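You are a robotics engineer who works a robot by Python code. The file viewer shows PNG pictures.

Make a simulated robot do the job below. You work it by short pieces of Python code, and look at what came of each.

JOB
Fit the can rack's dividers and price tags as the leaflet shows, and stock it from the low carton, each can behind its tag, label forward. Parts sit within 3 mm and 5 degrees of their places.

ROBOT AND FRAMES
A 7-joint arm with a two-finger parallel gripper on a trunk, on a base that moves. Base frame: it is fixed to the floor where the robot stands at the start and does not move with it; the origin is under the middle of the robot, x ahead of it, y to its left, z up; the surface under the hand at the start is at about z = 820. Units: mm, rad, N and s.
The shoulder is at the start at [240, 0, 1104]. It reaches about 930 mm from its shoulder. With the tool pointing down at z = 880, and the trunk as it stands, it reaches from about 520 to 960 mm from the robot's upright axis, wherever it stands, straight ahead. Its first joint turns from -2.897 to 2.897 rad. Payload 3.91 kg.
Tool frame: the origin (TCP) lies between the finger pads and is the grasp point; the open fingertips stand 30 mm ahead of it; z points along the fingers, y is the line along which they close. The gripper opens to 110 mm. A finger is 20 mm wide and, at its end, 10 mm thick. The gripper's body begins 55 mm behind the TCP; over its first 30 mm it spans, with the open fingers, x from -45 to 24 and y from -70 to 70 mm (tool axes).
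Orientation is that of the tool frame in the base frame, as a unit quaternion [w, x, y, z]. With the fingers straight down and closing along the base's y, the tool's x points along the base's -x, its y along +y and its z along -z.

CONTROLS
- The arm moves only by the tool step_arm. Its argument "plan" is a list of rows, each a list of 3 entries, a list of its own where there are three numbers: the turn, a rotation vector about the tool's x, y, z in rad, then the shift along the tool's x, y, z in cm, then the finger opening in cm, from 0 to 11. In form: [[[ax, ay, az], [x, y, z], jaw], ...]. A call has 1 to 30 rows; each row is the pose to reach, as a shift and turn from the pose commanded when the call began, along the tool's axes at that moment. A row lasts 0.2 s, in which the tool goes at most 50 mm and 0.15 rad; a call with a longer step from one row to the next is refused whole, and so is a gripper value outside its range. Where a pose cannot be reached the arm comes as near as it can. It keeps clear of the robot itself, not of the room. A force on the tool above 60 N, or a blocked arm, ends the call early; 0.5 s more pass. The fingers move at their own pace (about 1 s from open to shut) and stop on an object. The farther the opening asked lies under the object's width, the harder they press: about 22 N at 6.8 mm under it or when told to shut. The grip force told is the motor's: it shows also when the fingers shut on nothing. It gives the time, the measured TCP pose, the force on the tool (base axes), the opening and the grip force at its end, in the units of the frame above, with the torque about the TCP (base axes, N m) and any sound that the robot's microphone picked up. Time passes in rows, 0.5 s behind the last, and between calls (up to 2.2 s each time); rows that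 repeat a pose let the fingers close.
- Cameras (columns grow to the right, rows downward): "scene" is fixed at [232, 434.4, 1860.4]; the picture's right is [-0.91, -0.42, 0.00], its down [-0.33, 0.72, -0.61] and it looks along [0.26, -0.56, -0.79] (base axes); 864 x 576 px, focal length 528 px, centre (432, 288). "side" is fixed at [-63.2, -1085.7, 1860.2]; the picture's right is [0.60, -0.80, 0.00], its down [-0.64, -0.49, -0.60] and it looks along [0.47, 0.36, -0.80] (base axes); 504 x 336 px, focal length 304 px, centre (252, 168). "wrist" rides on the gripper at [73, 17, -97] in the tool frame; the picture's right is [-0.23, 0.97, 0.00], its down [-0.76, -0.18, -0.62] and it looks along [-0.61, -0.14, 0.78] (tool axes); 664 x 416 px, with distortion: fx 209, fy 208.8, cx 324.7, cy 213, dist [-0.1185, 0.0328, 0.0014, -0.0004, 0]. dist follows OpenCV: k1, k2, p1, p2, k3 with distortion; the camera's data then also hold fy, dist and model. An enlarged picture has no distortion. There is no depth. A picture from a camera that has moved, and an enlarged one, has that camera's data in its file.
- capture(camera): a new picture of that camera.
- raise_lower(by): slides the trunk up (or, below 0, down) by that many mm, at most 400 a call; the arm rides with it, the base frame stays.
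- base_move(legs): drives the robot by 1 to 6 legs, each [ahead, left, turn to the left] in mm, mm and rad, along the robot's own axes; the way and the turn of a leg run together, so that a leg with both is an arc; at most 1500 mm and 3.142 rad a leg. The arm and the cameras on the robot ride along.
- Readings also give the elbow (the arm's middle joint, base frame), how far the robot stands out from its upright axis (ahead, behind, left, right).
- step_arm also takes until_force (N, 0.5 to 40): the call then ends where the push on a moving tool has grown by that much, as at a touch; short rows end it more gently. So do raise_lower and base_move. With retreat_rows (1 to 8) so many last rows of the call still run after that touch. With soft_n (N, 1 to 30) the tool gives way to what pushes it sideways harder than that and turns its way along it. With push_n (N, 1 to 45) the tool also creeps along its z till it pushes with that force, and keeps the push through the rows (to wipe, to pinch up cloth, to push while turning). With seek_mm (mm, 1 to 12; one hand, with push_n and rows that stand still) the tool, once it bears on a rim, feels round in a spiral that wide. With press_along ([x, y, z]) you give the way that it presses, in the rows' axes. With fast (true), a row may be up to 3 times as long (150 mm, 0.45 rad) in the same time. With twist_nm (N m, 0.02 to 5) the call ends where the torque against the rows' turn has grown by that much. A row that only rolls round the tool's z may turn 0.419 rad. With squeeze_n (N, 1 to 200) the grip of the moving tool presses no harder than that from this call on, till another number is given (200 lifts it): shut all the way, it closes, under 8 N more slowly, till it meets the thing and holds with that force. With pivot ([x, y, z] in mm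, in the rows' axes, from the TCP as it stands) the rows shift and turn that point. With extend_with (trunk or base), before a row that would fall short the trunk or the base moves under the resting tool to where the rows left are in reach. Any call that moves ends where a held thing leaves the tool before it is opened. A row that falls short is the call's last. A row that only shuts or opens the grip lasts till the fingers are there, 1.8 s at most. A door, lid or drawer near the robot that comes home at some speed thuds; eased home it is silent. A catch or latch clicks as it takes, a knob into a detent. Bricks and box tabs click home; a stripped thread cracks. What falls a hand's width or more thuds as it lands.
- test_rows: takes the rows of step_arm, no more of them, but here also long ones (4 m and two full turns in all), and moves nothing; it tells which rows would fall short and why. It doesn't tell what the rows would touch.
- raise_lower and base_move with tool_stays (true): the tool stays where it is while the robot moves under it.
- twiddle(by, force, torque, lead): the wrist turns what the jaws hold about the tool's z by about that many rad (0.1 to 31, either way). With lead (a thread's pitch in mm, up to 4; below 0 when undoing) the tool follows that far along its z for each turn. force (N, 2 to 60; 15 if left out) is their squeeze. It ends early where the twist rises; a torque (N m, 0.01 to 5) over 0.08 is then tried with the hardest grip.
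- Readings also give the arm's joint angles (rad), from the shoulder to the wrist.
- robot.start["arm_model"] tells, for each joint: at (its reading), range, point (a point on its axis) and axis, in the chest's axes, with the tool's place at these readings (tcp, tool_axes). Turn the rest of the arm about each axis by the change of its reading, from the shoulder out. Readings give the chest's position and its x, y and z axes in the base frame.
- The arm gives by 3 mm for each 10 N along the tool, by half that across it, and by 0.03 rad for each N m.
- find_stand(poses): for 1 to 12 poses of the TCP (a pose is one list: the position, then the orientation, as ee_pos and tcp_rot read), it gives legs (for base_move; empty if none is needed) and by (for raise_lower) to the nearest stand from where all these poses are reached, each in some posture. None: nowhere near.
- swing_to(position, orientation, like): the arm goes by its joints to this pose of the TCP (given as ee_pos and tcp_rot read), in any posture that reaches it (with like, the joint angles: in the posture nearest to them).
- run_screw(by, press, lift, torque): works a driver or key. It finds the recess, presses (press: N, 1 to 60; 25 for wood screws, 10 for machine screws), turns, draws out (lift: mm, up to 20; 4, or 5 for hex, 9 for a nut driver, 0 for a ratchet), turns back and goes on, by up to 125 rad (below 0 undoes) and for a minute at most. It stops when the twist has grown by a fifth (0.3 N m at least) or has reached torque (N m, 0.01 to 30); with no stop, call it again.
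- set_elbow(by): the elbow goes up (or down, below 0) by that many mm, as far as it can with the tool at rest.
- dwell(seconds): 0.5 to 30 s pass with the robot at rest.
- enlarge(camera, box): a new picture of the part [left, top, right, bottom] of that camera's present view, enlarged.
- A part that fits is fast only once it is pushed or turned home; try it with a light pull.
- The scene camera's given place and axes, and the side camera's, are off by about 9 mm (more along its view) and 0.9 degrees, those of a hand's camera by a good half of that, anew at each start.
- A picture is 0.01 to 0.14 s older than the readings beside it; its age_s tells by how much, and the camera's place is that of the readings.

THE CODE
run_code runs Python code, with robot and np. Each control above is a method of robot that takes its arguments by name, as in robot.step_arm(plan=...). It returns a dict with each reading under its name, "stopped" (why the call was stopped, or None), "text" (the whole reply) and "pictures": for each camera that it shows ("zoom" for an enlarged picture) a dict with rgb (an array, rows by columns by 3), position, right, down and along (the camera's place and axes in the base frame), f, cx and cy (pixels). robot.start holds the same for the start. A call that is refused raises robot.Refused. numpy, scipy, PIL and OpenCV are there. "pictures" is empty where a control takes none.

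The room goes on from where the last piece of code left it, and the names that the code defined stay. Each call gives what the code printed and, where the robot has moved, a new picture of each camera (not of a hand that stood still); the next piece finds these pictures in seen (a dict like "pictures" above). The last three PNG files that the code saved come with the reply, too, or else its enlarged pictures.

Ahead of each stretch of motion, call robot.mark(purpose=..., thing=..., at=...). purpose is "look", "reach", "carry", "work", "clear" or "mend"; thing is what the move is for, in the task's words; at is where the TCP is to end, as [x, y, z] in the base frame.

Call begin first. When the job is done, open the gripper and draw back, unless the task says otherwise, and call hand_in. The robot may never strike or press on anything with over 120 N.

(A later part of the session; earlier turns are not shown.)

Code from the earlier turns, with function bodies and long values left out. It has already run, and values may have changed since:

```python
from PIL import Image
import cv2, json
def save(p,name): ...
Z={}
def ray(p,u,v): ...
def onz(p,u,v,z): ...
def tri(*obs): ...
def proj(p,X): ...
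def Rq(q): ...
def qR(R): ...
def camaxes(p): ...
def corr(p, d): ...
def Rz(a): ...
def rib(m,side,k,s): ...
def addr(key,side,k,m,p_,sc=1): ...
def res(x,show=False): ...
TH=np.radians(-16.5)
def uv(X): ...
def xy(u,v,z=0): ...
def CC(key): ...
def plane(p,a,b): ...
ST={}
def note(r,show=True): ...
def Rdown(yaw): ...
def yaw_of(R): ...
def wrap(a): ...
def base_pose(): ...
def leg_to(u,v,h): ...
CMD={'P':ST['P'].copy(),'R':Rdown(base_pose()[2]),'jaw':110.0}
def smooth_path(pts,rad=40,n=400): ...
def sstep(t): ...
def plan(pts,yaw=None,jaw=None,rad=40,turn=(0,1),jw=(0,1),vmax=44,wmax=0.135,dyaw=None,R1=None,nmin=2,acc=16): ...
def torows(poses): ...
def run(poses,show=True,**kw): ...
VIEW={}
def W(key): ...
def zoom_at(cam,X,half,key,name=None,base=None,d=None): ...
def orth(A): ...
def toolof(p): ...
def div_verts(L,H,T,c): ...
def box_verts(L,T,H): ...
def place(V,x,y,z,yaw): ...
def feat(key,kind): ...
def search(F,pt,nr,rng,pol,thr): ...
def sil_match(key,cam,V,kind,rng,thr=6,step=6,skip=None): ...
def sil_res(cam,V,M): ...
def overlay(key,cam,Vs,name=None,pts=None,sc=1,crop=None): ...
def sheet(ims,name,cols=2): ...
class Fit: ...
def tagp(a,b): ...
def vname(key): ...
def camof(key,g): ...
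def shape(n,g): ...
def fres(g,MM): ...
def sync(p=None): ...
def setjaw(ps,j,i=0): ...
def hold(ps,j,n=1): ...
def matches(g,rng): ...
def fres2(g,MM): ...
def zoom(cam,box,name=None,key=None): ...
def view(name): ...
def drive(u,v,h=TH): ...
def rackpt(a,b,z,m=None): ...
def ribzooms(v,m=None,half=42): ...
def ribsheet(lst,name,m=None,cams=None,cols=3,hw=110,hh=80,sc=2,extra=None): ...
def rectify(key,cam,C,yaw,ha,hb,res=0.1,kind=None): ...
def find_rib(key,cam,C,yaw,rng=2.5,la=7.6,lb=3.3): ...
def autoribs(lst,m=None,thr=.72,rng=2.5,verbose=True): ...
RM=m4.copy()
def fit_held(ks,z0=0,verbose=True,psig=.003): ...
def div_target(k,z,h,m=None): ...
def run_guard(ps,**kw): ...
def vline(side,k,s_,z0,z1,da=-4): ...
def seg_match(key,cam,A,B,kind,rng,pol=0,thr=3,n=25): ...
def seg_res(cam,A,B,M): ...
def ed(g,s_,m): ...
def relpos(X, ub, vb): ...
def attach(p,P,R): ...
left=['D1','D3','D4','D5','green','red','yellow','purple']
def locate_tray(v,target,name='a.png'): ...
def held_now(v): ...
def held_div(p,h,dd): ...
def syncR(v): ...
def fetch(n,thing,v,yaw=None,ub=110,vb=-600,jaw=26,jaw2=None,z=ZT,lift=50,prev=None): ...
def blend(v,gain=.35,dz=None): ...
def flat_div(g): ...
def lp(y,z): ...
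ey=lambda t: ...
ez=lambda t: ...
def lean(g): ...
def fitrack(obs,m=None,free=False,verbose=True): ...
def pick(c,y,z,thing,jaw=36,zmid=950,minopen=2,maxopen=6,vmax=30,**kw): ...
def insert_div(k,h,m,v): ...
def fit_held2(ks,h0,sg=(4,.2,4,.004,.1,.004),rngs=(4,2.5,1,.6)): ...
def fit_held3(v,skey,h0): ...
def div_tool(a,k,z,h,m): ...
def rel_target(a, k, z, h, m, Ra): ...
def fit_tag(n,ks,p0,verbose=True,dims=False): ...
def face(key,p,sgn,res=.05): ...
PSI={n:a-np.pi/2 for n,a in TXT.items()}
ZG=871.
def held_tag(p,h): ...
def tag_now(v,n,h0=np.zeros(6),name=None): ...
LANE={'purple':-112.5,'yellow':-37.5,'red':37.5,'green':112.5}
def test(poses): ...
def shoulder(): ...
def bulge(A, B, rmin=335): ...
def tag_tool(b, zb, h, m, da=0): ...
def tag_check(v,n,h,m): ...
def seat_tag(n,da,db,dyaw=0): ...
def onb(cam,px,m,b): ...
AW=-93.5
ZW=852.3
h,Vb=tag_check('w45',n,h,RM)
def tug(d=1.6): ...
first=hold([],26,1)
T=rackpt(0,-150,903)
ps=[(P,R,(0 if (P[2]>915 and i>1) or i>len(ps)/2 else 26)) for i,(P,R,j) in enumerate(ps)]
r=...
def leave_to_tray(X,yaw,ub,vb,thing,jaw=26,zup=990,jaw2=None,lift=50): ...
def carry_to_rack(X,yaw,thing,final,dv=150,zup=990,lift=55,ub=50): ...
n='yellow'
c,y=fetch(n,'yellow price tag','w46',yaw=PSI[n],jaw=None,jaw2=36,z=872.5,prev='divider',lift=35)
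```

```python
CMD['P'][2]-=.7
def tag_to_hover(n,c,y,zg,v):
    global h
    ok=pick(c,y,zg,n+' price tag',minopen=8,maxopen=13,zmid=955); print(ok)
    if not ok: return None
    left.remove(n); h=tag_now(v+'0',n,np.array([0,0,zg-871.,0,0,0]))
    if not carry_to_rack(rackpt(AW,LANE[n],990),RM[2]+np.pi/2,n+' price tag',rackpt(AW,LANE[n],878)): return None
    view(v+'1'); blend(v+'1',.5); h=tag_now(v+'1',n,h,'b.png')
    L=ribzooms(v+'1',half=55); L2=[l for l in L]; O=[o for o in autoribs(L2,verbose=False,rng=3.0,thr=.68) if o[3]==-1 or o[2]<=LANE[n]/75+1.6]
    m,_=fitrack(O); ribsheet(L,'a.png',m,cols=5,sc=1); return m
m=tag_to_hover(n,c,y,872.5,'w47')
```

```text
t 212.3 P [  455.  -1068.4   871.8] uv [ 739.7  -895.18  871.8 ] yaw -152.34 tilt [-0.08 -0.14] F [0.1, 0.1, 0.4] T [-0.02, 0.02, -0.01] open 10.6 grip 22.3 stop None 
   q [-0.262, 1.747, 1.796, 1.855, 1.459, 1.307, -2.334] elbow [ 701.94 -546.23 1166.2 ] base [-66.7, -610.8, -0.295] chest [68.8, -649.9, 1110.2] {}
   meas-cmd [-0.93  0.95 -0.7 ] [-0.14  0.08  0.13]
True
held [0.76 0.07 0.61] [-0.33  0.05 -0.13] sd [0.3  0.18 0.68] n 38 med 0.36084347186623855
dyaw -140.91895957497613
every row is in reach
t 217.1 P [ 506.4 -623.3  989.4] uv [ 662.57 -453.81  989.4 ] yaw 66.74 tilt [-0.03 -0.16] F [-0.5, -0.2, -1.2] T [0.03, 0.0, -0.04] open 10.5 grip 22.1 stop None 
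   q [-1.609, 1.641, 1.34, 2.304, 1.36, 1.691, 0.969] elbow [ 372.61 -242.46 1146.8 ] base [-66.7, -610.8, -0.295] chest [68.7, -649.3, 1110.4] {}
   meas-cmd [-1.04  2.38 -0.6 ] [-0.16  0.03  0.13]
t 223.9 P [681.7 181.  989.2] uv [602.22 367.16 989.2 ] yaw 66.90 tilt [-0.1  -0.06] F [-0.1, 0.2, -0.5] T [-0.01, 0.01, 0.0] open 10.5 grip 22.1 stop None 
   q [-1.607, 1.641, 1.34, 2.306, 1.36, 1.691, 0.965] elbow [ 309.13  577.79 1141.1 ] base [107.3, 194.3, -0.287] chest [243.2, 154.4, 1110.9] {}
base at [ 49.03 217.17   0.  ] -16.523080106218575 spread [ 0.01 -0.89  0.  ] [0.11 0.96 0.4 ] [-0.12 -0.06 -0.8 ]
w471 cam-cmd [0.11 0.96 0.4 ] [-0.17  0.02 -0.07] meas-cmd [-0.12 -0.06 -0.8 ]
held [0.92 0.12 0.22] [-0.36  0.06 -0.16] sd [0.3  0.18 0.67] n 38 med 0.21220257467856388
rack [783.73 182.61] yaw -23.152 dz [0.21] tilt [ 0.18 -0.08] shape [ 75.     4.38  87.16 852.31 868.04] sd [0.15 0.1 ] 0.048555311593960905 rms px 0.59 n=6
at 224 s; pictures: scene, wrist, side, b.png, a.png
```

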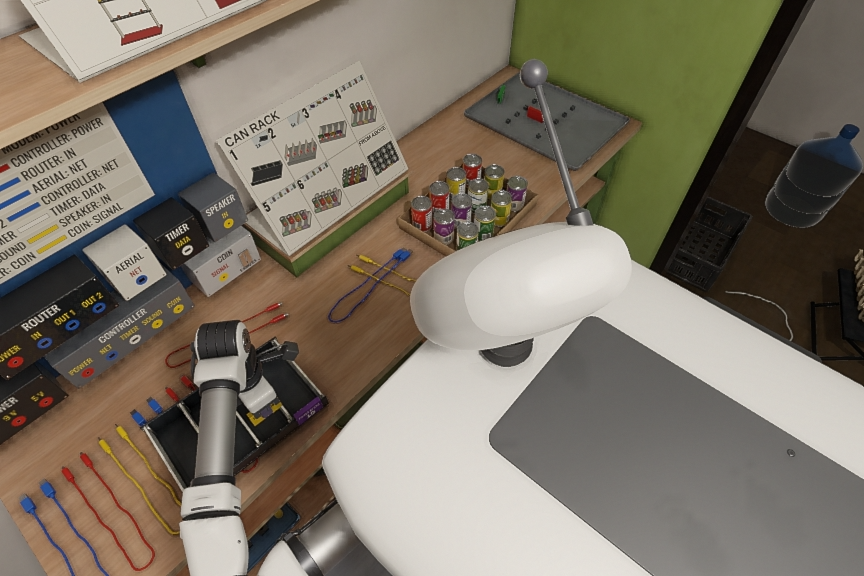

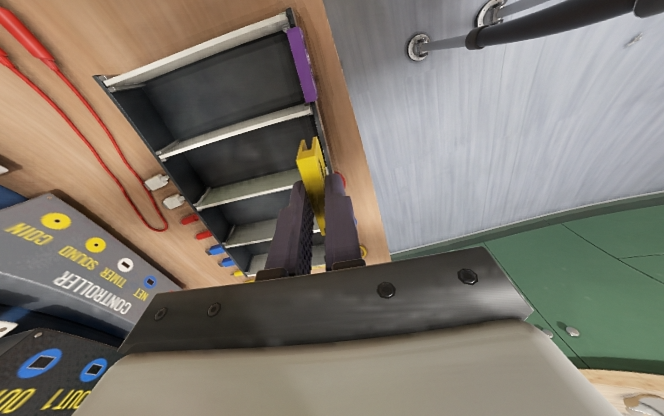

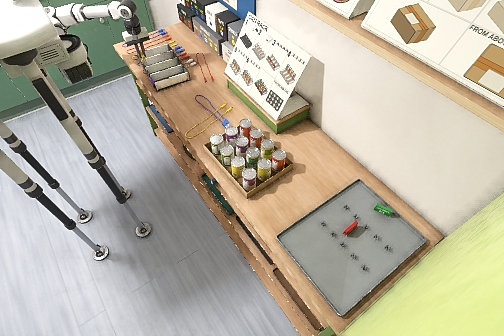

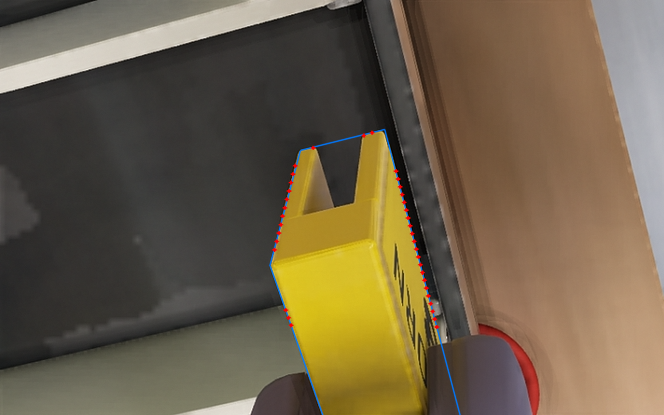

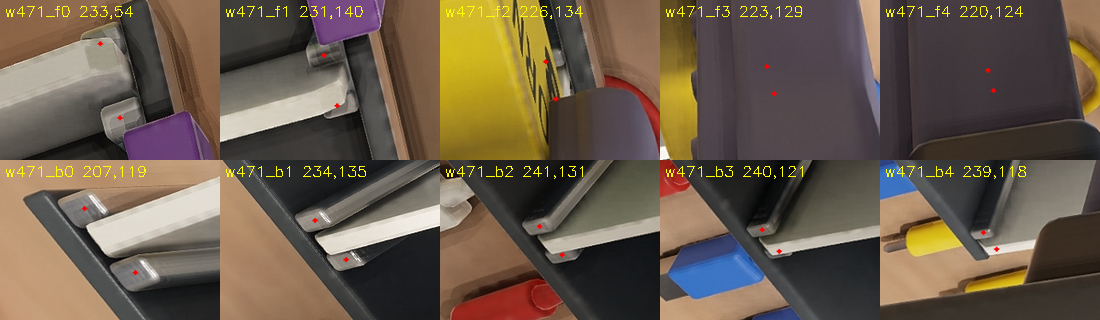

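```python
def tag_hover(n,m,v):
    global h
    RM[:3]=m[:3]
    P,R,off=tag_tool(LANE[n],855.5,h,RM,da=-.2)
    r=run(plan([P+[0,0,25],P],R1=R,turn=(0,.6),rad=15,vmax=30)); view(v); return tag_look(n,v)
def tag_look(n,v):
    global h
    m=RM; zoom('wrist',[255,90,365,159],None,v+'_w'); zoom('wrist',[235,20,345,100],None,v+'_u'); h=tag_now(v,n,h); ims=[]
    V=held_tag(Z[v+'_h'],h); Vb=(V[np.argsort(V[:,2])[:4]]-rackpt(0,0,0,m))@Rz(m[2]); Vb=Vb[np.argsort(Vb[:,1])]; print('tag foot',Vb,'yaw',np.degrees(wrap(yaw_of(VIEW[v]['Rc'])-m[2]-np.pi/2)))
    b0=LANE[n]-37.5
    for key,z in((v+'_w',ZW),(v+'_w',Vb[:2,2].mean())):
        I,a,b=rectify(key,CC(key),rackpt(AW,b0+3,z,m),m[2],11,14,res=.035); I=np.clip(I.astype(float)**.75*4.2,0,255).astype(np.uint8)
        px=lambda aa,bb:(int((bb-b0-3+14)/.035),int((aa-AW+11)/.035))
        for aa in(-2.4,2.4) if z==ZW else(-5.4,-3,3,5.4): cv2.line(I,px(AW+aa,-500),px(AW+aa,500),(0,255,255),1)
        for bb in((-6,-2.8,2.8,6) if z==ZW else(7.7,)): cv2.line(I,px(-200,b0+bb),px(0,b0+bb),(255,0,0),1)
        ims.append(I)
    sheet(ims,'a.png',2); return Vb
Vb=tag_hover(n,m,'w48')
```

```text
t 225.2 P [683.6 186.6 903.3] uv [602.45 373.07 903.3 ] yaw 66.90 tilt [-0.1  -0.06] F [0.0, 0.0, 0.2] T [-0.03, -0.03, -0.04] open 10.5 grip 21.9 stop None 
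   q [-1.627, 1.545, 1.569, 2.328, 1.587, 1.59, 0.983] elbow [ 306.55  580.16 1098.5 ] base [107.3, 194.4, -0.287] chest [243.1, 154.7, 1110.9] {}
   meas-cmd [-0.    0.9   0.22] [-0.06  0.1   0.06]
w48 cam-cmd [ 0.17  1.59 -0.35] [-0.11 -0.07  0.07] meas-cmd [-0.    0.9   0.22]
held [0.91 0.16 0.09] [-0.3   0.14 -0.16] sd [0.3  0.18 0.67] n 39 med 0.15796801206762545
tag foot [[-98.87 -67.29 855.77]
 [-88.09 -67.24 855.73]
 [-99.11  -7.99 855.54]
 [-88.33  -7.95 855.5 ]] yaw 0.07324768347749713
at 225 s; pictures: scene, wrist, side, a.png
```

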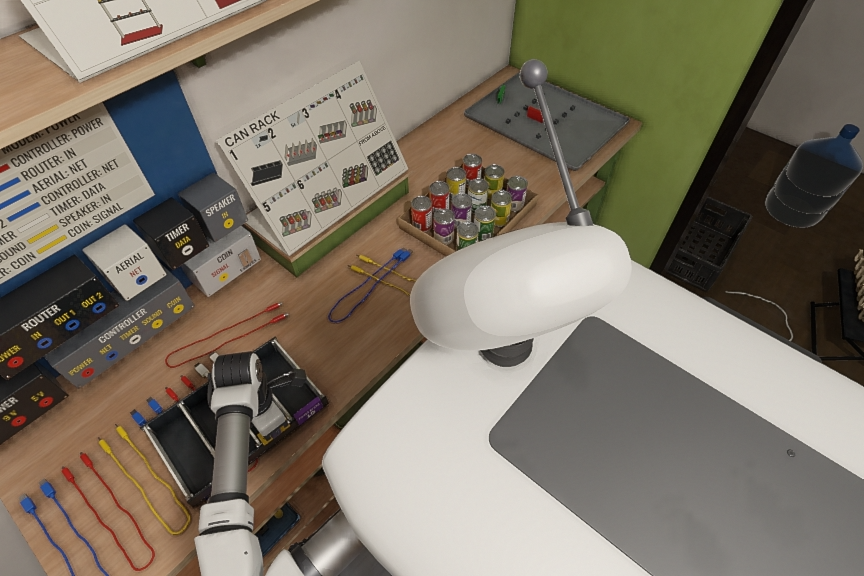

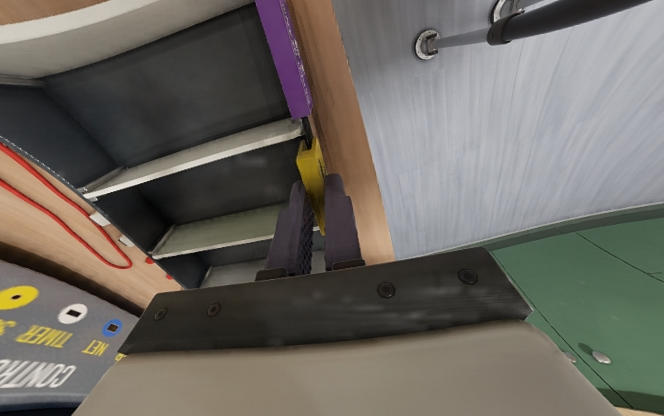

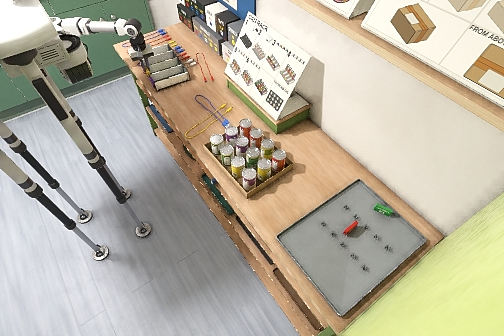

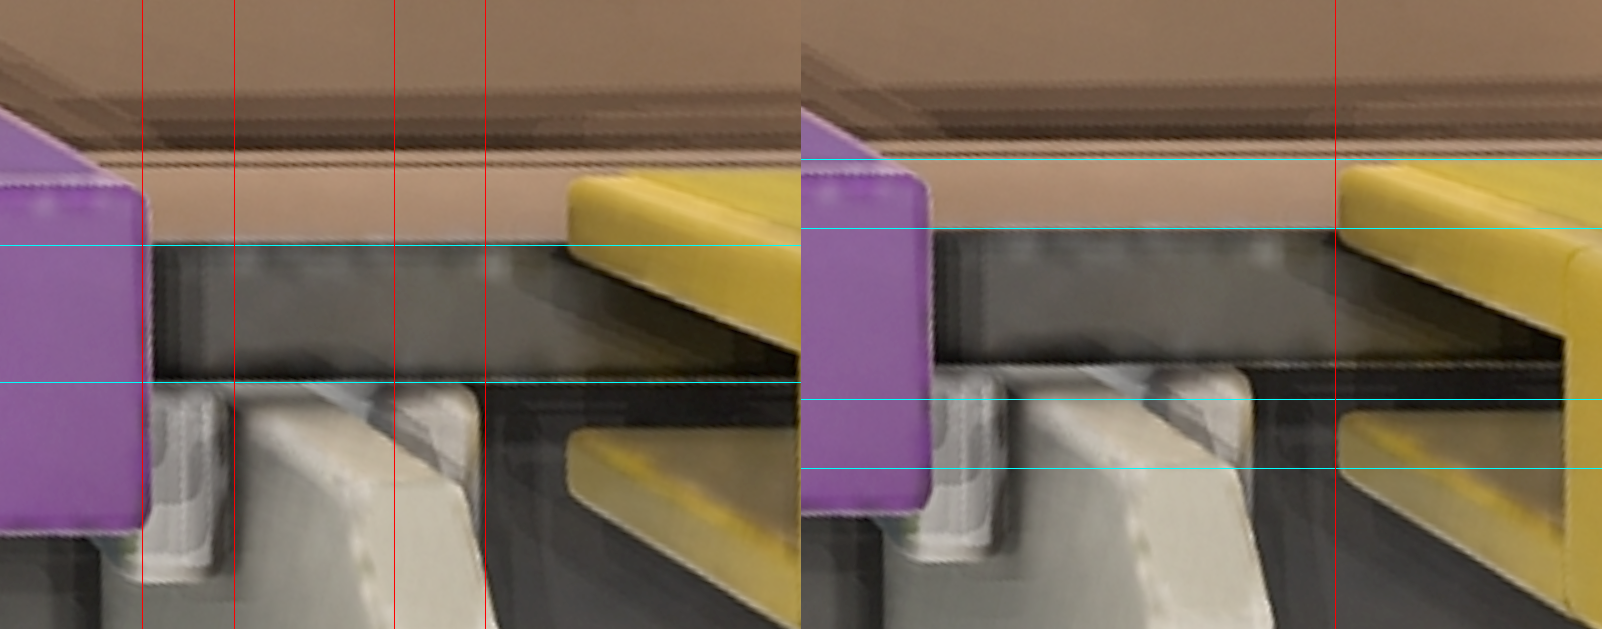

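```python
def seat_tag(n,da,db,dyaw=0):
    P=CMD['P']+Rz(RM[2])@np.array([da,db,0]); R=Rz(np.radians(dyaw))@CMD['R']; z=P[2]
    robot.mark(purpose='work',thing=n+' price tag',at=[*P[:2].tolist(),z-25])
    r=run_guard([(P-[0,0,d],R,0) for d in(.7,2,4.5,8,13,18,22,25,27,29,30.5)],until_force=6); print('z',CMD['P'][2],'down',z-CMD['P'][2])
    if 'snap' in str(r.get('heard')): r2=tug(); print('pull',r2.get('mean force'))
    zoom('wrist',[255,95,365,164],'b.png'); return r
r=seat_tag(n,-.35,-.35,-.05)
```

```text
t 227.7 P [682.1 185.  880.5] uv [601.47 371.11 880.5 ] yaw 66.90 tilt [0. 0.] F [-0.5, -0.2, -0.4] T [0.06, -0.01, 0.03] open 10.5 grip 21.9 stop stopped in row 10: the force on the tool changed by as much as was asked; the commanded pose now lies on the row's line, as far along as the tool got 
   q [-1.627, 1.522, 1.63, 2.332, 1.644, 1.56, 0.977] elbow [ 306.13  578.05 1091.9 ] base [107.3, 194.4, -0.287] chest [243.1, 154.7, 1110.8] {'heard': 'snap'}
['t: 227.7', 'ee_pos: [682.1, 185.0, 880.5]'] ['heard: snap', "stopped in row 10: the force on the tool changed by as much as was asked; the commanded pose now lies on the row's line, as far along as the tool got"]
z 880.5213563863214 down 22.56079791594823
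t 228.5 P [682.1 185.  880.5] uv [601.47 371.11 880.5 ] yaw 66.90 tilt [-0.16  0.03] F [-2.1, -2.4, -0.9] T [0.07, -0.01, -0.01] open 10.5 grip 21.6 stop None 
   q [-1.627, 1.524, 1.63, 2.33, 1.644, 1.56, 0.979] elbow [ 306.13  578.05 1091.9 ] base [107.3, 194.4, -0.287] chest [243.1, 154.6, 1110.9] {}
 ['mean force: [-2.84, -0.95, -2.54]']
pull [-2.84, -0.95, -2.54]
at 229 s; pictures: scene, wrist, side, b.png
```

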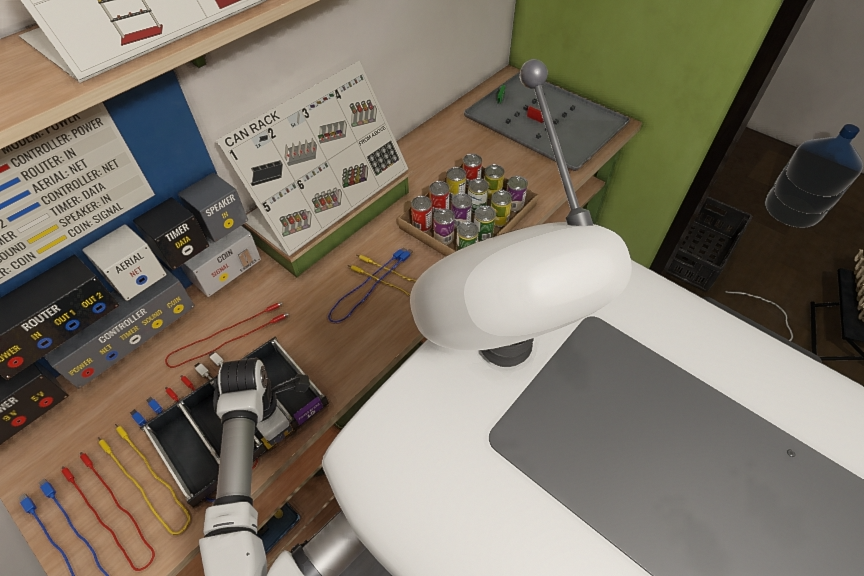

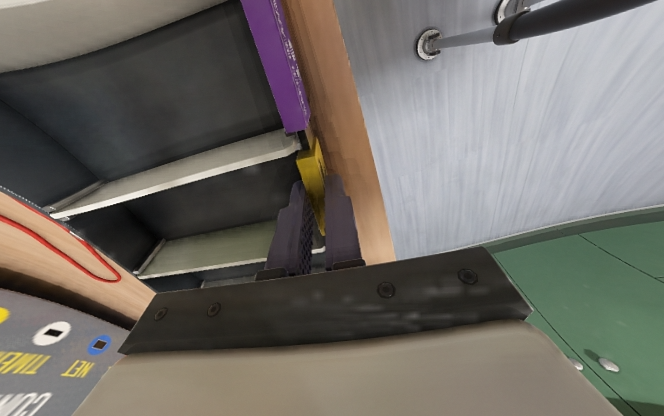

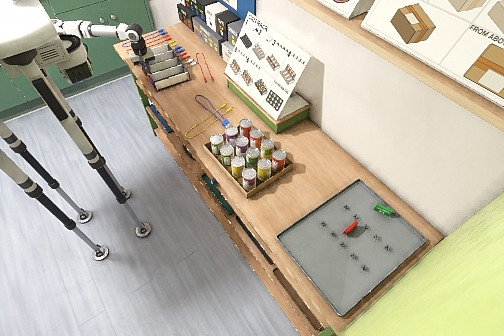

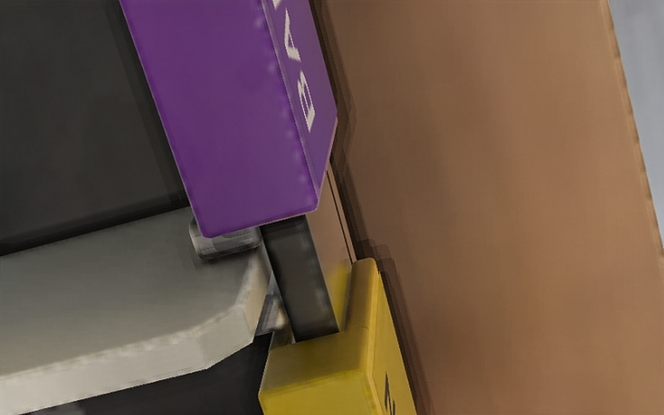

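```python
CMD['P'][2]-=.5
n='red'
c,y=fetch(n,'red price tag','w49',yaw=PSI[n],jaw=28,jaw2=36,z=ZG,prev='yellow price tag',lift=45); blend('w49',.5)
```

```text
dyaw 98.44199738654204
every row is in reach
t 233.2 P [ 690.2 -270.9  991.3] uv [738.72 -63.72 991.3 ] yaw 165.29 tilt [-0.26 -0.2 ] F [-0.1, 0.5, 0.6] T [0.0, 0.0, -0.03] open 35.7 grip 0.0 stop None 
   q [-0.286, 1.913, 1.669, 1.667, 1.232, 1.445, -1.374] elbow [ 626.14  280.07 1227.9 ] base [107.3, 194.4, -0.287] chest [243.2, 154.7, 1111.3] {}
   meas-cmd [-0.14 -0.29  1.3 ] [-0.2   0.26  0.06]
t 240.0 P [  522.6 -1068.2   990.6] uv [ 804.46 -875.78  990.6 ] yaw 165.75 tilt [-0.14 -0.21] F [0.3, 0.3, -0.3] T [-0.02, 0.0, -0.01] open 35.7 grip 0.0 stop None 
   q [-0.288, 1.913, 1.669, 1.669, 1.234, 1.443, -1.374] elbow [ 688.09 -535.73 1229.4 ] base [-62.2, -603.0, -0.283] chest [73.4, -646.6, 1111.1] {}
base at [ 113.72 -599.89    0.  ] -16.189383761494348 spread [ 0.48 -1.15  0.  ] [-0.59  1.17  0.97] [ 0.11 -0.01  0.6 ]
w49 cam-cmd [-0.59  1.17  0.97] [-0.1   0.11 -0.07] meas-cmd [ 0.11 -0.01  0.6 ]
tray [-0.08  2.18  0.55] -0.15456637409740234 own [-0.    0.06] -0.15456613635667266 n 96 med 0.16
[  539.44 -1075.84] 164.95371379374063
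at 240 s; pictures: scene, wrist, side, a.png
```

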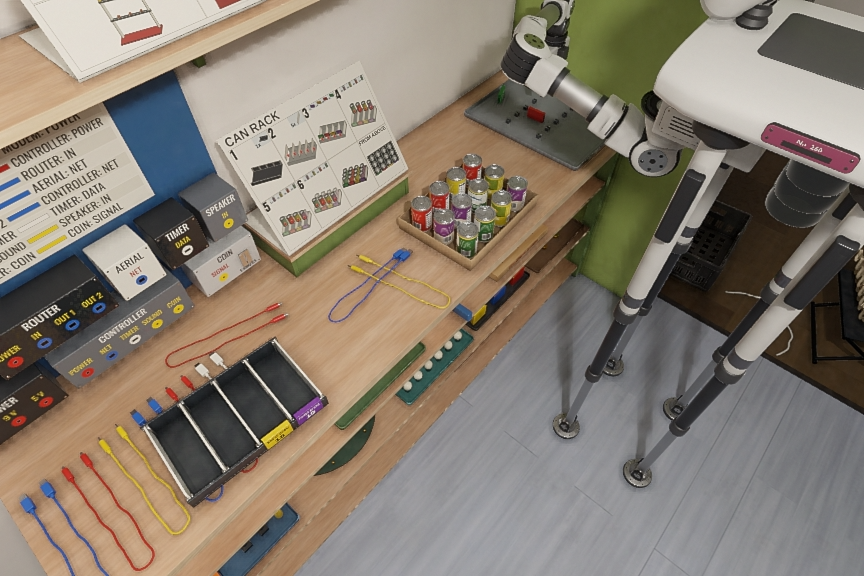

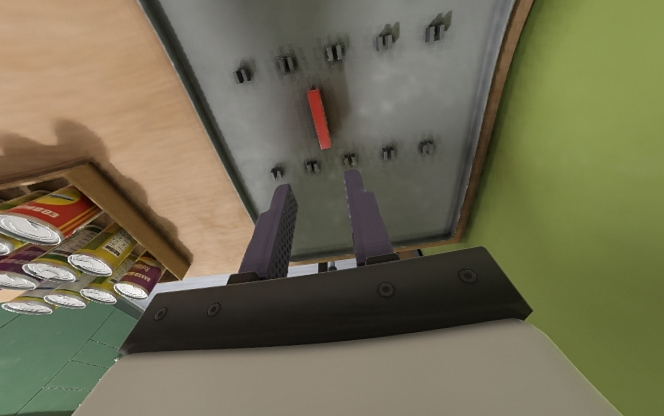

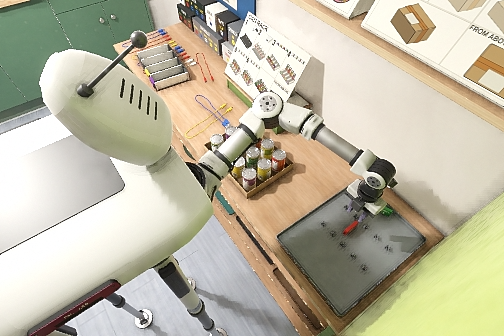

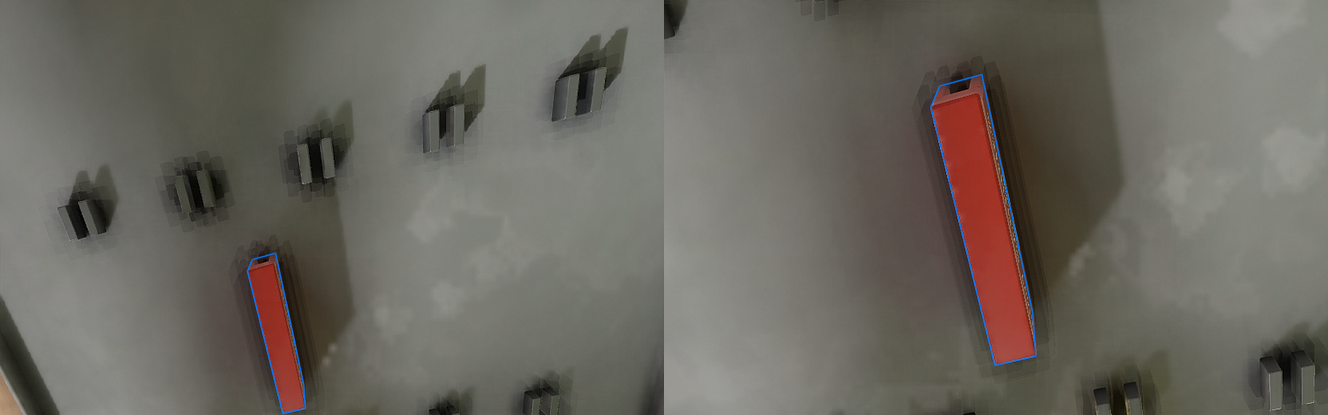

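```python
zoom('wrist',[0,170,200,320],'c.png','w49_cans')
m=tag_to_hover(n,c,y,ZG,'w50')
if m is not None: Vb=tag_hover(n,m,'w51')
```

```text
t 242.6 P [  538.7 -1075.9   871.2] uv [ 822.09 -878.6   871.2 ] yaw 165.07 tilt [-0.14 -0.21] F [0.1, -0.5, -0.6] T [-0.02, 0.01, -0.01] open 10.5 grip 22.4 stop None 
   q [-0.234, 1.752, 1.838, 1.621, 1.395, 1.295, -1.36] elbow [ 708.64 -550.19 1165.8 ] base [-62.3, -603.2, -0.283] chest [73.2, -646.9, 1111.1] {}
   meas-cmd [-0.74 -0.06  0.2 ] [-0.21  0.14  0.11]
True
held [ 1.21  0.07 -1.12] [-0.45  0.14 -0.21] sd [0.3  0.18 0.67] n 39 med 0.35663592887868845
dyaw -97.80083122390073
every row is in reach
t 246.5 P [ 517.6 -621.7  989. ] uv [ 672.86 -449.09  989.  ] yaw 67.00 tilt [0. 0.] F [0.4, 0.4, 0.2] T [-0.01, 0.01, -0.03] open 10.5 grip 22.1 stop None 
   q [-1.588, 1.672, 1.367, 2.286, 1.361, 1.656, 0.972] elbow [ 378.98 -241.09 1159.2 ] base [-62.3, -603.2, -0.283] chest [73.0, -646.3, 1112.4] {}
   meas-cmd [-1.5  -1.49 -1.  ] [-0.   -0.   -0.15]
t 253.7 P [711.9 244.7 988.3] uv [613.09 436.81 988.3 ] yaw 66.59 tilt [ 0.06 -0.1 ] F [-0.8, -0.4, -0.9] T [0.04, -0.02, 0.01] open 10.5 grip 22.3 stop None 
   q [-1.588, 1.674, 1.367, 2.285, 1.36, 1.655, 0.97] elbow [ 322.06  645.76 1157.  ] base [132.6, 261.6, -0.292] chest [265.3, 222.9, 1111.4] {}
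base at [ 50.77 289.58   0.  ] -16.70802477577833 spread [-0.33  0.31  0.  ] [ 0.38 -0.31 -0.07] [-0.05  0.01 -1.7 ]
w501 cam-cmd [ 0.38 -0.31 -0.07] [-0.1  -0.18 -0.15] meas-cmd [-0.05  0.01 -1.7 ]
held [ 1.27  0.13 -1.31] [-0.44  0.16 -0.22] sd [0.3  0.18 0.67] n 39 med 0.1656068150398724
drop ('w501_b1', 'b', 1, -1) 3.9
rack [783.78 183.23] yaw -23.189 dz [0.58] tilt [ 0.   -0.16] shape [ 75.     4.38  87.16 852.31 868.04] sd [0.16 0.11] 0.0544831513254626 rms px 0.65 n=5
t 255.2 P [713.8 255.4 899.4] uv [611.87 447.61 899.4 ] yaw 66.59 tilt [ 0.16 -0.03] F [-0.5, 1.1, -0.2] T [-0.01, 0.0, 0.02] open 10.5 grip 21.8 stop None 
   q [-1.614, 1.573, 1.593, 2.304, 1.585, 1.552, 0.998] elbow [ 308.73  652.03 1113.1 ] base [132.6, 261.6, -0.292] chest [265.1, 223.2, 1111.5] {}
   meas-cmd [ 0.38 -0.29 -2.15] [-0.03 -0.16 -0.23]
w51 cam-cmd [-0.47  0.25 -1.68] [ 0.05 -0.15 -0.31] meas-cmd [ 0.38 -0.29 -2.15]
held [ 1.29  0.19 -1.53] [-0.42  0.13 -0.27] sd [0.3  0.18 0.66] n 40 med 0.22891928919878168
tag foot [[-88.28   7.94 855.69]
 [-99.06   7.95 855.75]
 [-88.24  67.24 855.67]
 [-99.02  67.24 855.73]] yaw -0.31324204343495343
at 255 s; pictures: scene, wrist, side, c.png, b.png, a.png
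```

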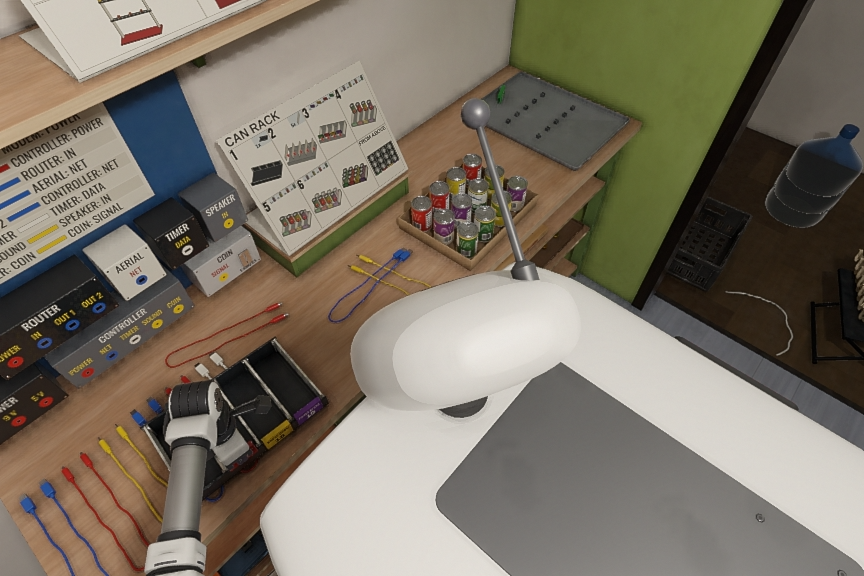

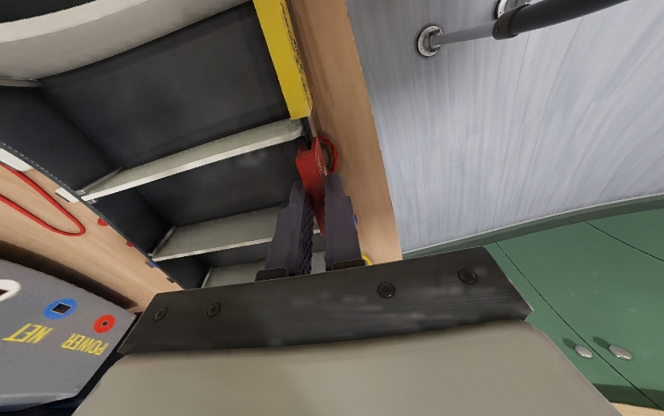

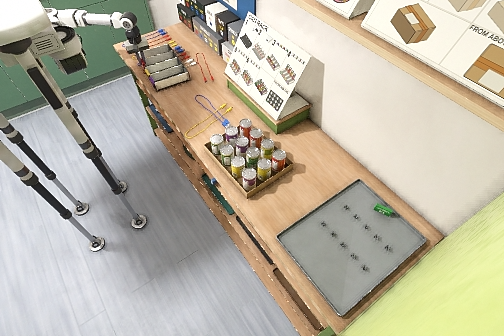

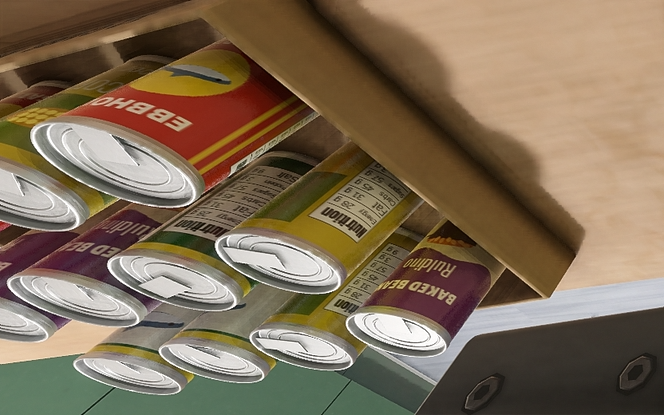

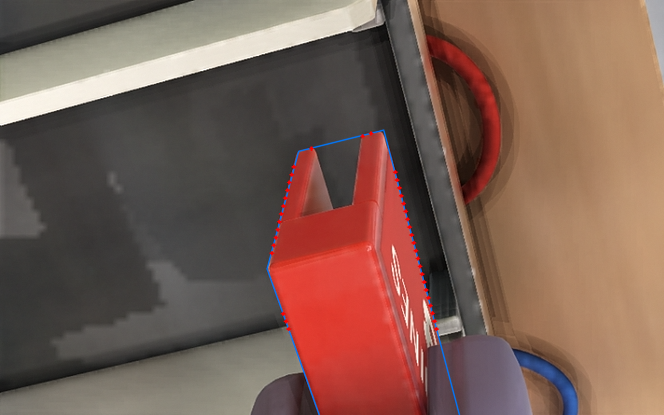

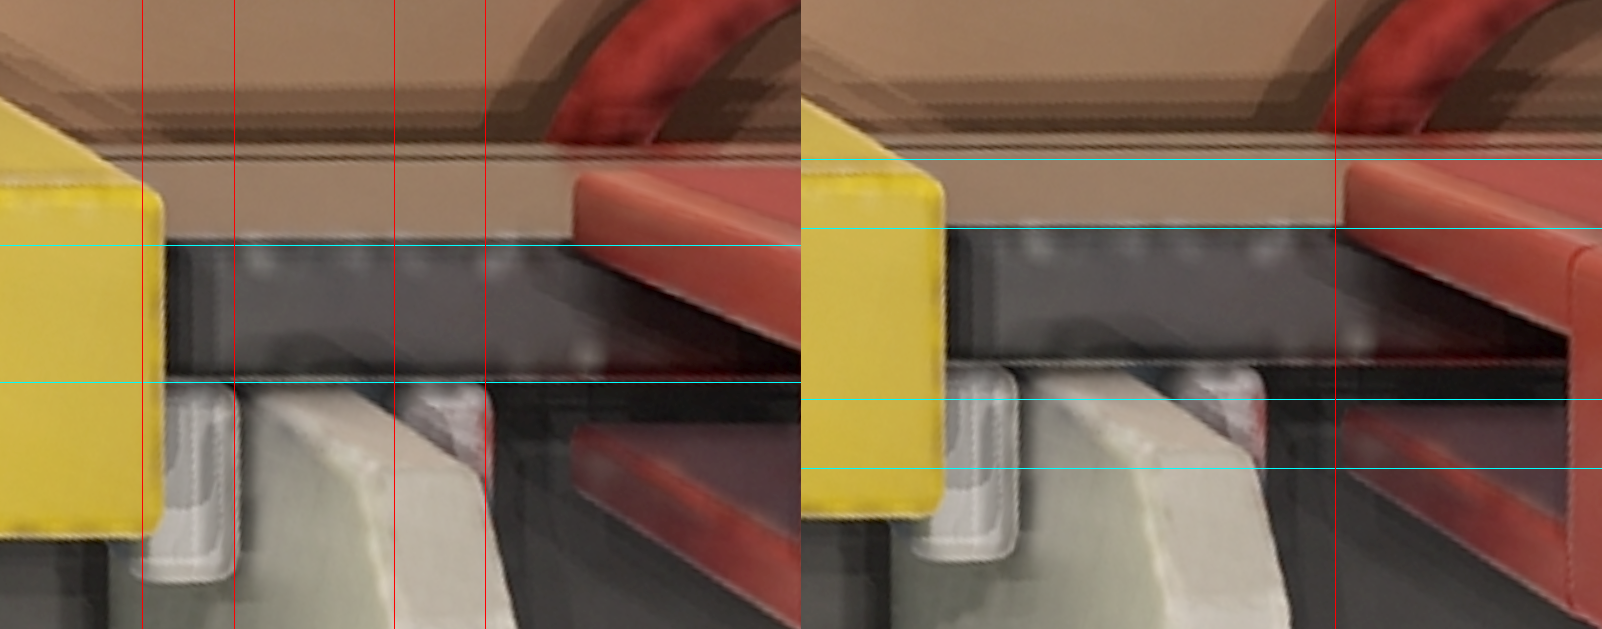

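```python
CMD['P'][2]-=1.2
r=seat_tag(n,-.5,-.25,.15)
```

```text
t 257.6 P [710.6 255.1 878.5] uv [608.88 446.42 878.5 ] yaw 67.16 tilt [ 0.06 -0.1 ] F [-2.0, -1.7, 1.0] T [0.05, 0.0, 0.01] open 10.5 grip 21.7 stop stopped in row 10: the force on the tool changed by as much as was asked; the commanded pose now lies on the row's line, as far along as the tool got 
   q [-1.614, 1.552, 1.649, 2.306, 1.637, 1.525, 0.986] elbow [ 312.11  648.34 1101.  ] base [132.6, 261.6, -0.292] chest [265.0, 223.1, 1111.4] {'heard': 'snap'}
['t: 257.6', 'ee_pos: [710.6, 255.1, 878.5]'] ['heard: snap', "stopped in row 10: the force on the tool changed by as much as was asked; the commanded pose now lies on the row's line, as far along as the tool got"]
z 878.9446460632532 down 21.40297292843252
t 258.5 P [710.7 255.1 878.5] uv [608.98 446.44 878.5 ] yaw 67.16 tilt [-0.1  -0.06] F [-5.6, -1.4, -4.8] T [0.04, -0.02, 0.0] open 10.5 grip 22.4 stop None 
   q [-1.614, 1.553, 1.649, 2.304, 1.635, 1.525, 0.986] elbow [ 314.12  652.48 1104.7 ] base [132.6, 261.6, -0.292] chest [265.2, 223.0, 1111.3] {}
 ['mean force: [-3.78, -1.23, -2.9]']
pull [-3.78, -1.23, -2.9]
at 259 s; pictures: scene, wrist, side, b.png
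```

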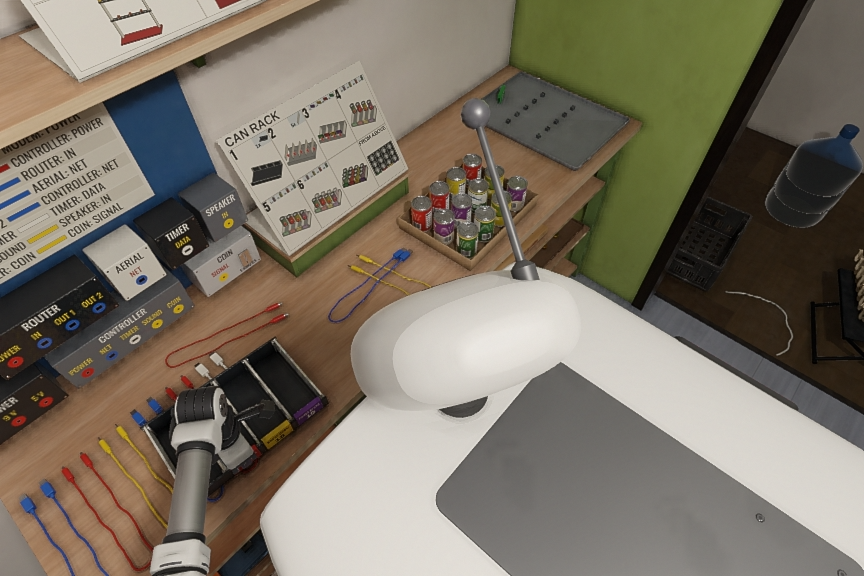

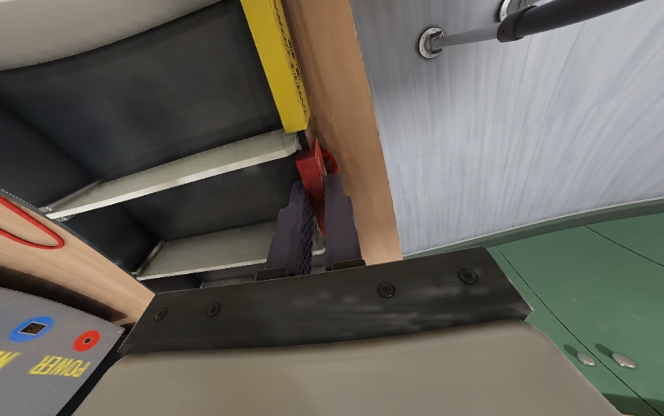

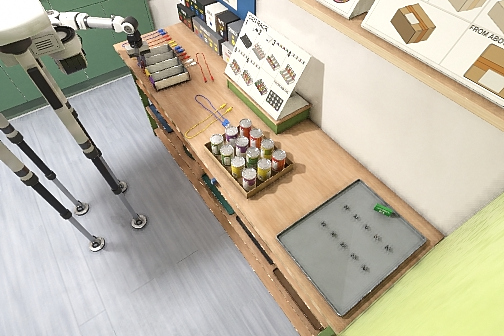

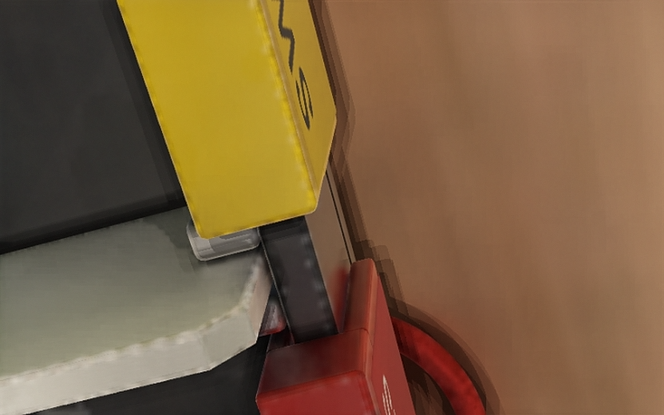

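```python
CMD['P'][2]-=.5
n='green'
c,y=fetch(n,'green price tag','w52',yaw=PSI[n],ub=125,vb=-625,jaw=28,jaw2=36,z=ZG,prev='red price tag',lift=45); blend('w52',.5)
robot.mark(purpose='reach',thing='green price tag',at=[*c.tolist(),ZG])
ps=plan([[*c,950]],R1=Rdown(y))
if test(ps):
    r=run(ps); c,y=locate_tray('w53',n); print(c,np.degrees(y),CMD['P']); blend('w53',.5)
```

```text
dyaw 28.770333624696523
every row is in reach
t 262.9 P [ 697.1 -195.2  989.8] uv [723.83  10.83 989.8 ] yaw 95.59 tilt [-0.09  0.24] F [0.6, 0.6, 0.0] T [0.01, 0.0, 0.01] open 35.7 grip 0.2 stop None 
   q [-0.309, 1.843, 1.59, 1.721, 1.3, 1.513, -0.22] elbow [ 635.72  356.54 1207.7 ] base [132.6, 261.6, -0.292] chest [265.5, 223.0, 1110.7] {}
   meas-cmd [-0.89 -0.19 -0.2 ] [ 0.24  0.09 -0.14]
t 270.5 P [  504.7 -1098.3   989.8] uv [ 795.85 -909.73  989.8 ] yaw 95.59 tilt [-0.24 -0.09] F [-0.2, 0.1, 0.4] T [-0.02, 0.03, 0.01] open 35.7 grip 0.1 stop None 
   q [-0.312, 1.843, 1.59, 1.723, 1.302, 1.511, -0.22] elbow [ 702.49 -561.82 1205.2 ] base [-63.9, -640.1, -0.29] chest [72.9, -680.3, 1111.0] {}
base at [ 122.81 -631.08    0.  ] -16.702537031801135 spread [0.02 0.24 0.  ] [ 0.65 -0.5  -0.58] [-0.67  0.26 -0.2 ]
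w52 cam-cmd [ 0.65 -0.5  -0.58] [ 0.09 -0.06 -0.23] meas-cmd [-0.67  0.26 -0.2 ]
tray [0.9  0.1  0.04] 0.058575552349214556 own [0.03 0.  ] 0.05857555785309627 n 42 med 0.04
[  683.82 -1141.82] 96.05689062792824
every row is in reach
t 272.3 P [  682.7 -1142.4   948.7] uv [ 979.05 -901.46  948.7 ] yaw 96.08 tilt [-0.32 -0.02] F [0.3, -0.8, -0.8] T [0.0, 0.02, -0.01] open 35.7 grip 0.0 stop None 
   q [-0.058, 1.707, 1.7, 0.934, 1.379, 1.552, 0.307] elbow [ 721.21 -649.3  1157.2 ] base [-63.9, -640.3, -0.29] chest [72.6, -680.8, 1111.0] {}
   meas-cmd [-1.12 -0.58 -1.3 ] [-0.02  0.32  0.02]
w53 cam-cmd [-0.54 -0.38 -0.95] [ 0.07  0.29 -0.05] meas-cmd [-1.12 -0.58 -1.3 ]
tray [1.18 2.96 1.39] 0.19345828672196 own [0.03 0.08] 0.19345846326140165 n 107 med 0.21
[  684.1  -1138.87] 96.3266562677093 [  683.82 -1141.82   950.  ]
at 272 s; pictures: scene, wrist, side, a.png
```

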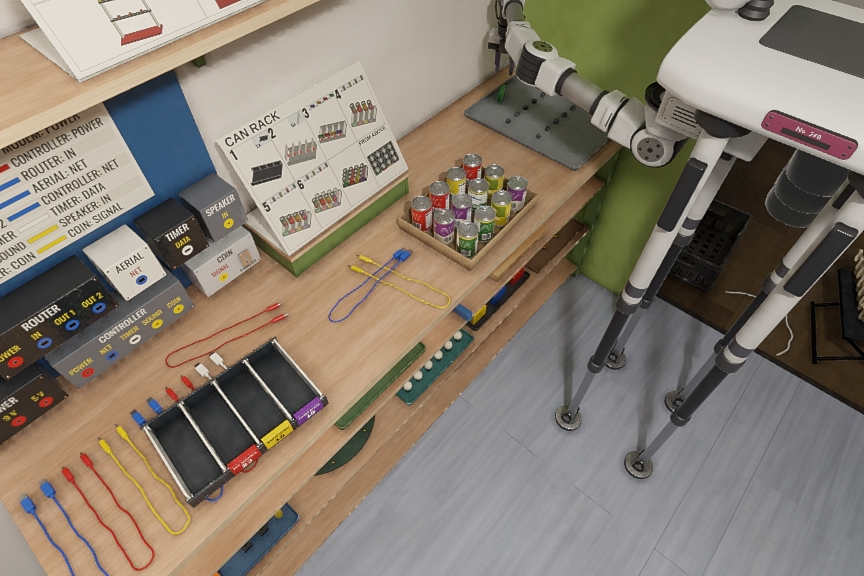

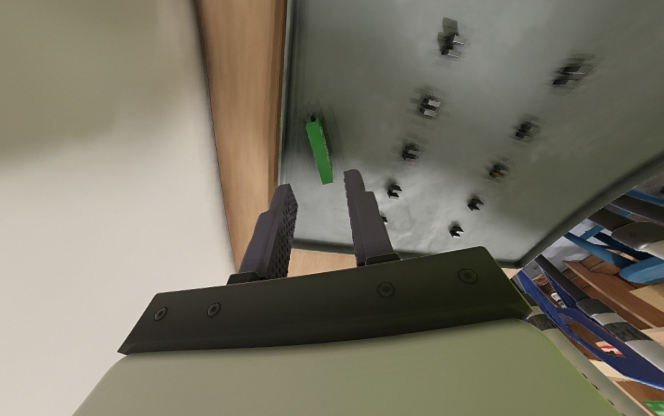

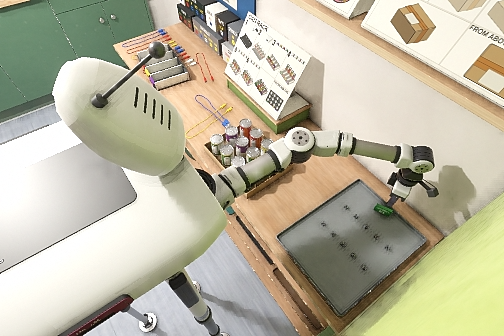

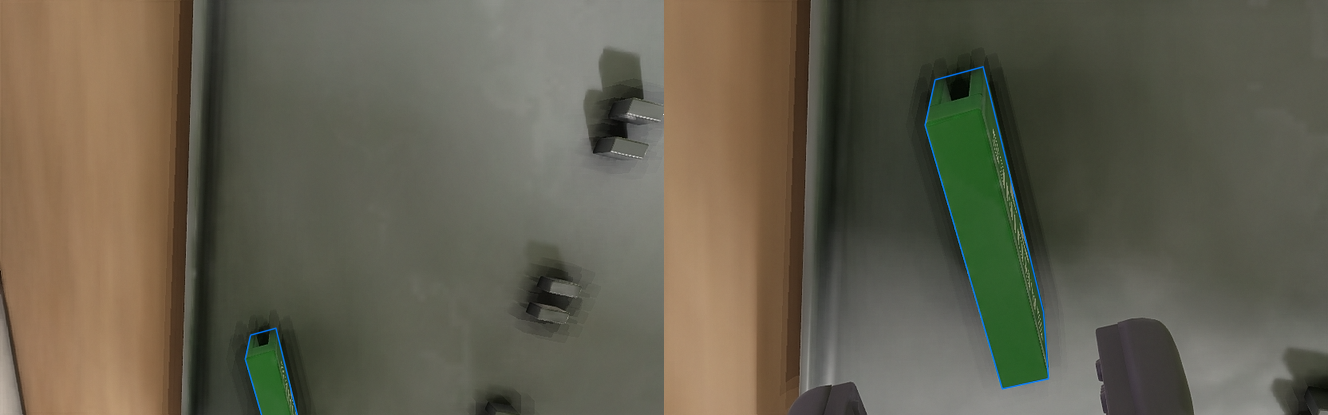

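```python
CMD['P'][2]-=.6
m=tag_to_hover(n,c,y,ZG,'w54')
if m is not None: Vb=tag_hover(n,m,'w55')
```

```text
t 274.7 P [  682.3 -1139.3   871. ] uv [ 977.78 -898.6   871.  ] yaw 96.08 tilt [-0.24 -0.09] F [0.0, -0.7, 0.4] T [-0.02, 0.04, -0.05] open 10.3 grip 21.3 stop None 
   q [-0.065, 1.604, 1.752, 0.951, 1.433, 1.445, 0.297] elbow [ 725.16 -646.78 1116.7 ] base [-63.9, -640.3, -0.29] chest [72.7, -680.8, 1111.0] {}
   meas-cmd [-1.8  -0.43  0.  ] [-0.09  0.24 -0.25]
True
held [ 0.66  0.09 -0.7 ] [-0.33  0.01 -0.1 ] sd [0.3  0.18 0.69] n 37 med 0.144473939806808
dyaw -29.72329992623653
every row is in reach
t 278.3 P [ 527.1 -660.8  989.7] uv [ 693.07 -483.88  989.7 ] yaw 66.74 tilt [-0.16  0.03] F [-0.5, 0.2, -0.3] T [0.0, -0.02, -0.01] open 10.3 grip 21.4 stop None 
   q [-1.58, 1.744, 1.4, 2.26, 1.328, 1.592, 0.988] elbow [ 394.78 -280.01 1177.5 ] base [-63.9, -640.3, -0.29] chest [72.6, -680.7, 1111.0] {}
   meas-cmd [ 0.01 -0.22 -0.3 ] [0.03 0.16 0.14]
t 286.4 P [739.7 331.7 990. ] uv [615.03 528.13 990.  ] yaw 67.57 tilt [-0.06  0.1 ] F [-0.4, 0.2, -0.2] T [0.02, 0.03, 0.0] open 10.3 grip 21.6 stop None 
   q [-1.58, 1.744, 1.4, 2.26, 1.328, 1.592, 0.988] elbow [ 312.99  729.54 1179.2 ] base [151.0, 345.2, -0.286] chest [286.3, 307.3, 1111.4] {}
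base at [ 46.94 374.91   0.  ] -16.0697481440708 spread [0.74 0.4  0.  ] [-0.65  0.02 -0.48] [-0.1  -0.42  0.  ]
w541 cam-cmd [-0.65  0.02 -0.48] [-0.02  0.07  0.03] meas-cmd [-0.1  -0.42  0.  ]
held [ 0.74  0.14 -1.03] [-0.33  0.07 -0.17] sd [0.3  0.18 0.69] n 37 med 0.17745464554256785
rack [783.35 182.47] yaw -23.063 dz [0.32] tilt [ 0.17 -0.14] shape [ 75.     4.38  87.16 852.31 868.04] sd [0.16 0.12] 0.05480963594995821 rms px 12.29 n=5
t 287.8 P [740.5 323.9 900.5] uv [618.01 520.88 900.5 ] yaw 67.00 tilt [-0.16  0.03] F [-0.9, -0.2, 0.5] T [0.01, 0.02, 0.0] open 10.3 grip 22.1 stop None 
   q [-1.543, 1.649, 1.625, 2.288, 1.543, 1.48, 0.949] elbow [ 329.46  734.83 1137.9 ] base [150.9, 345.1, -0.286] chest [285.8, 307.2, 1111.5] {}
   meas-cmd [-1.4   0.63 -1.33] [0.03 0.16 0.06]
w55 cam-cmd [-1.19  1.16 -2.16] [-0.12  0.13 -0.09] meas-cmd [-1.4   0.63 -1.33]
held [ 0.71  0.17 -1.24] [-0.32  0.13 -0.16] sd [0.3  0.18 0.68] n 37 med 0.10142718790527638
tag foot [[-99.14  82.7  855.9 ]
 [-88.36  82.71 855.82]
 [-99.21 142.   855.6 ]
 [-88.44 142.01 855.52]] yaw -0.09183149752962223
at 288 s; pictures: scene, wrist, side, b.png, a.png
```

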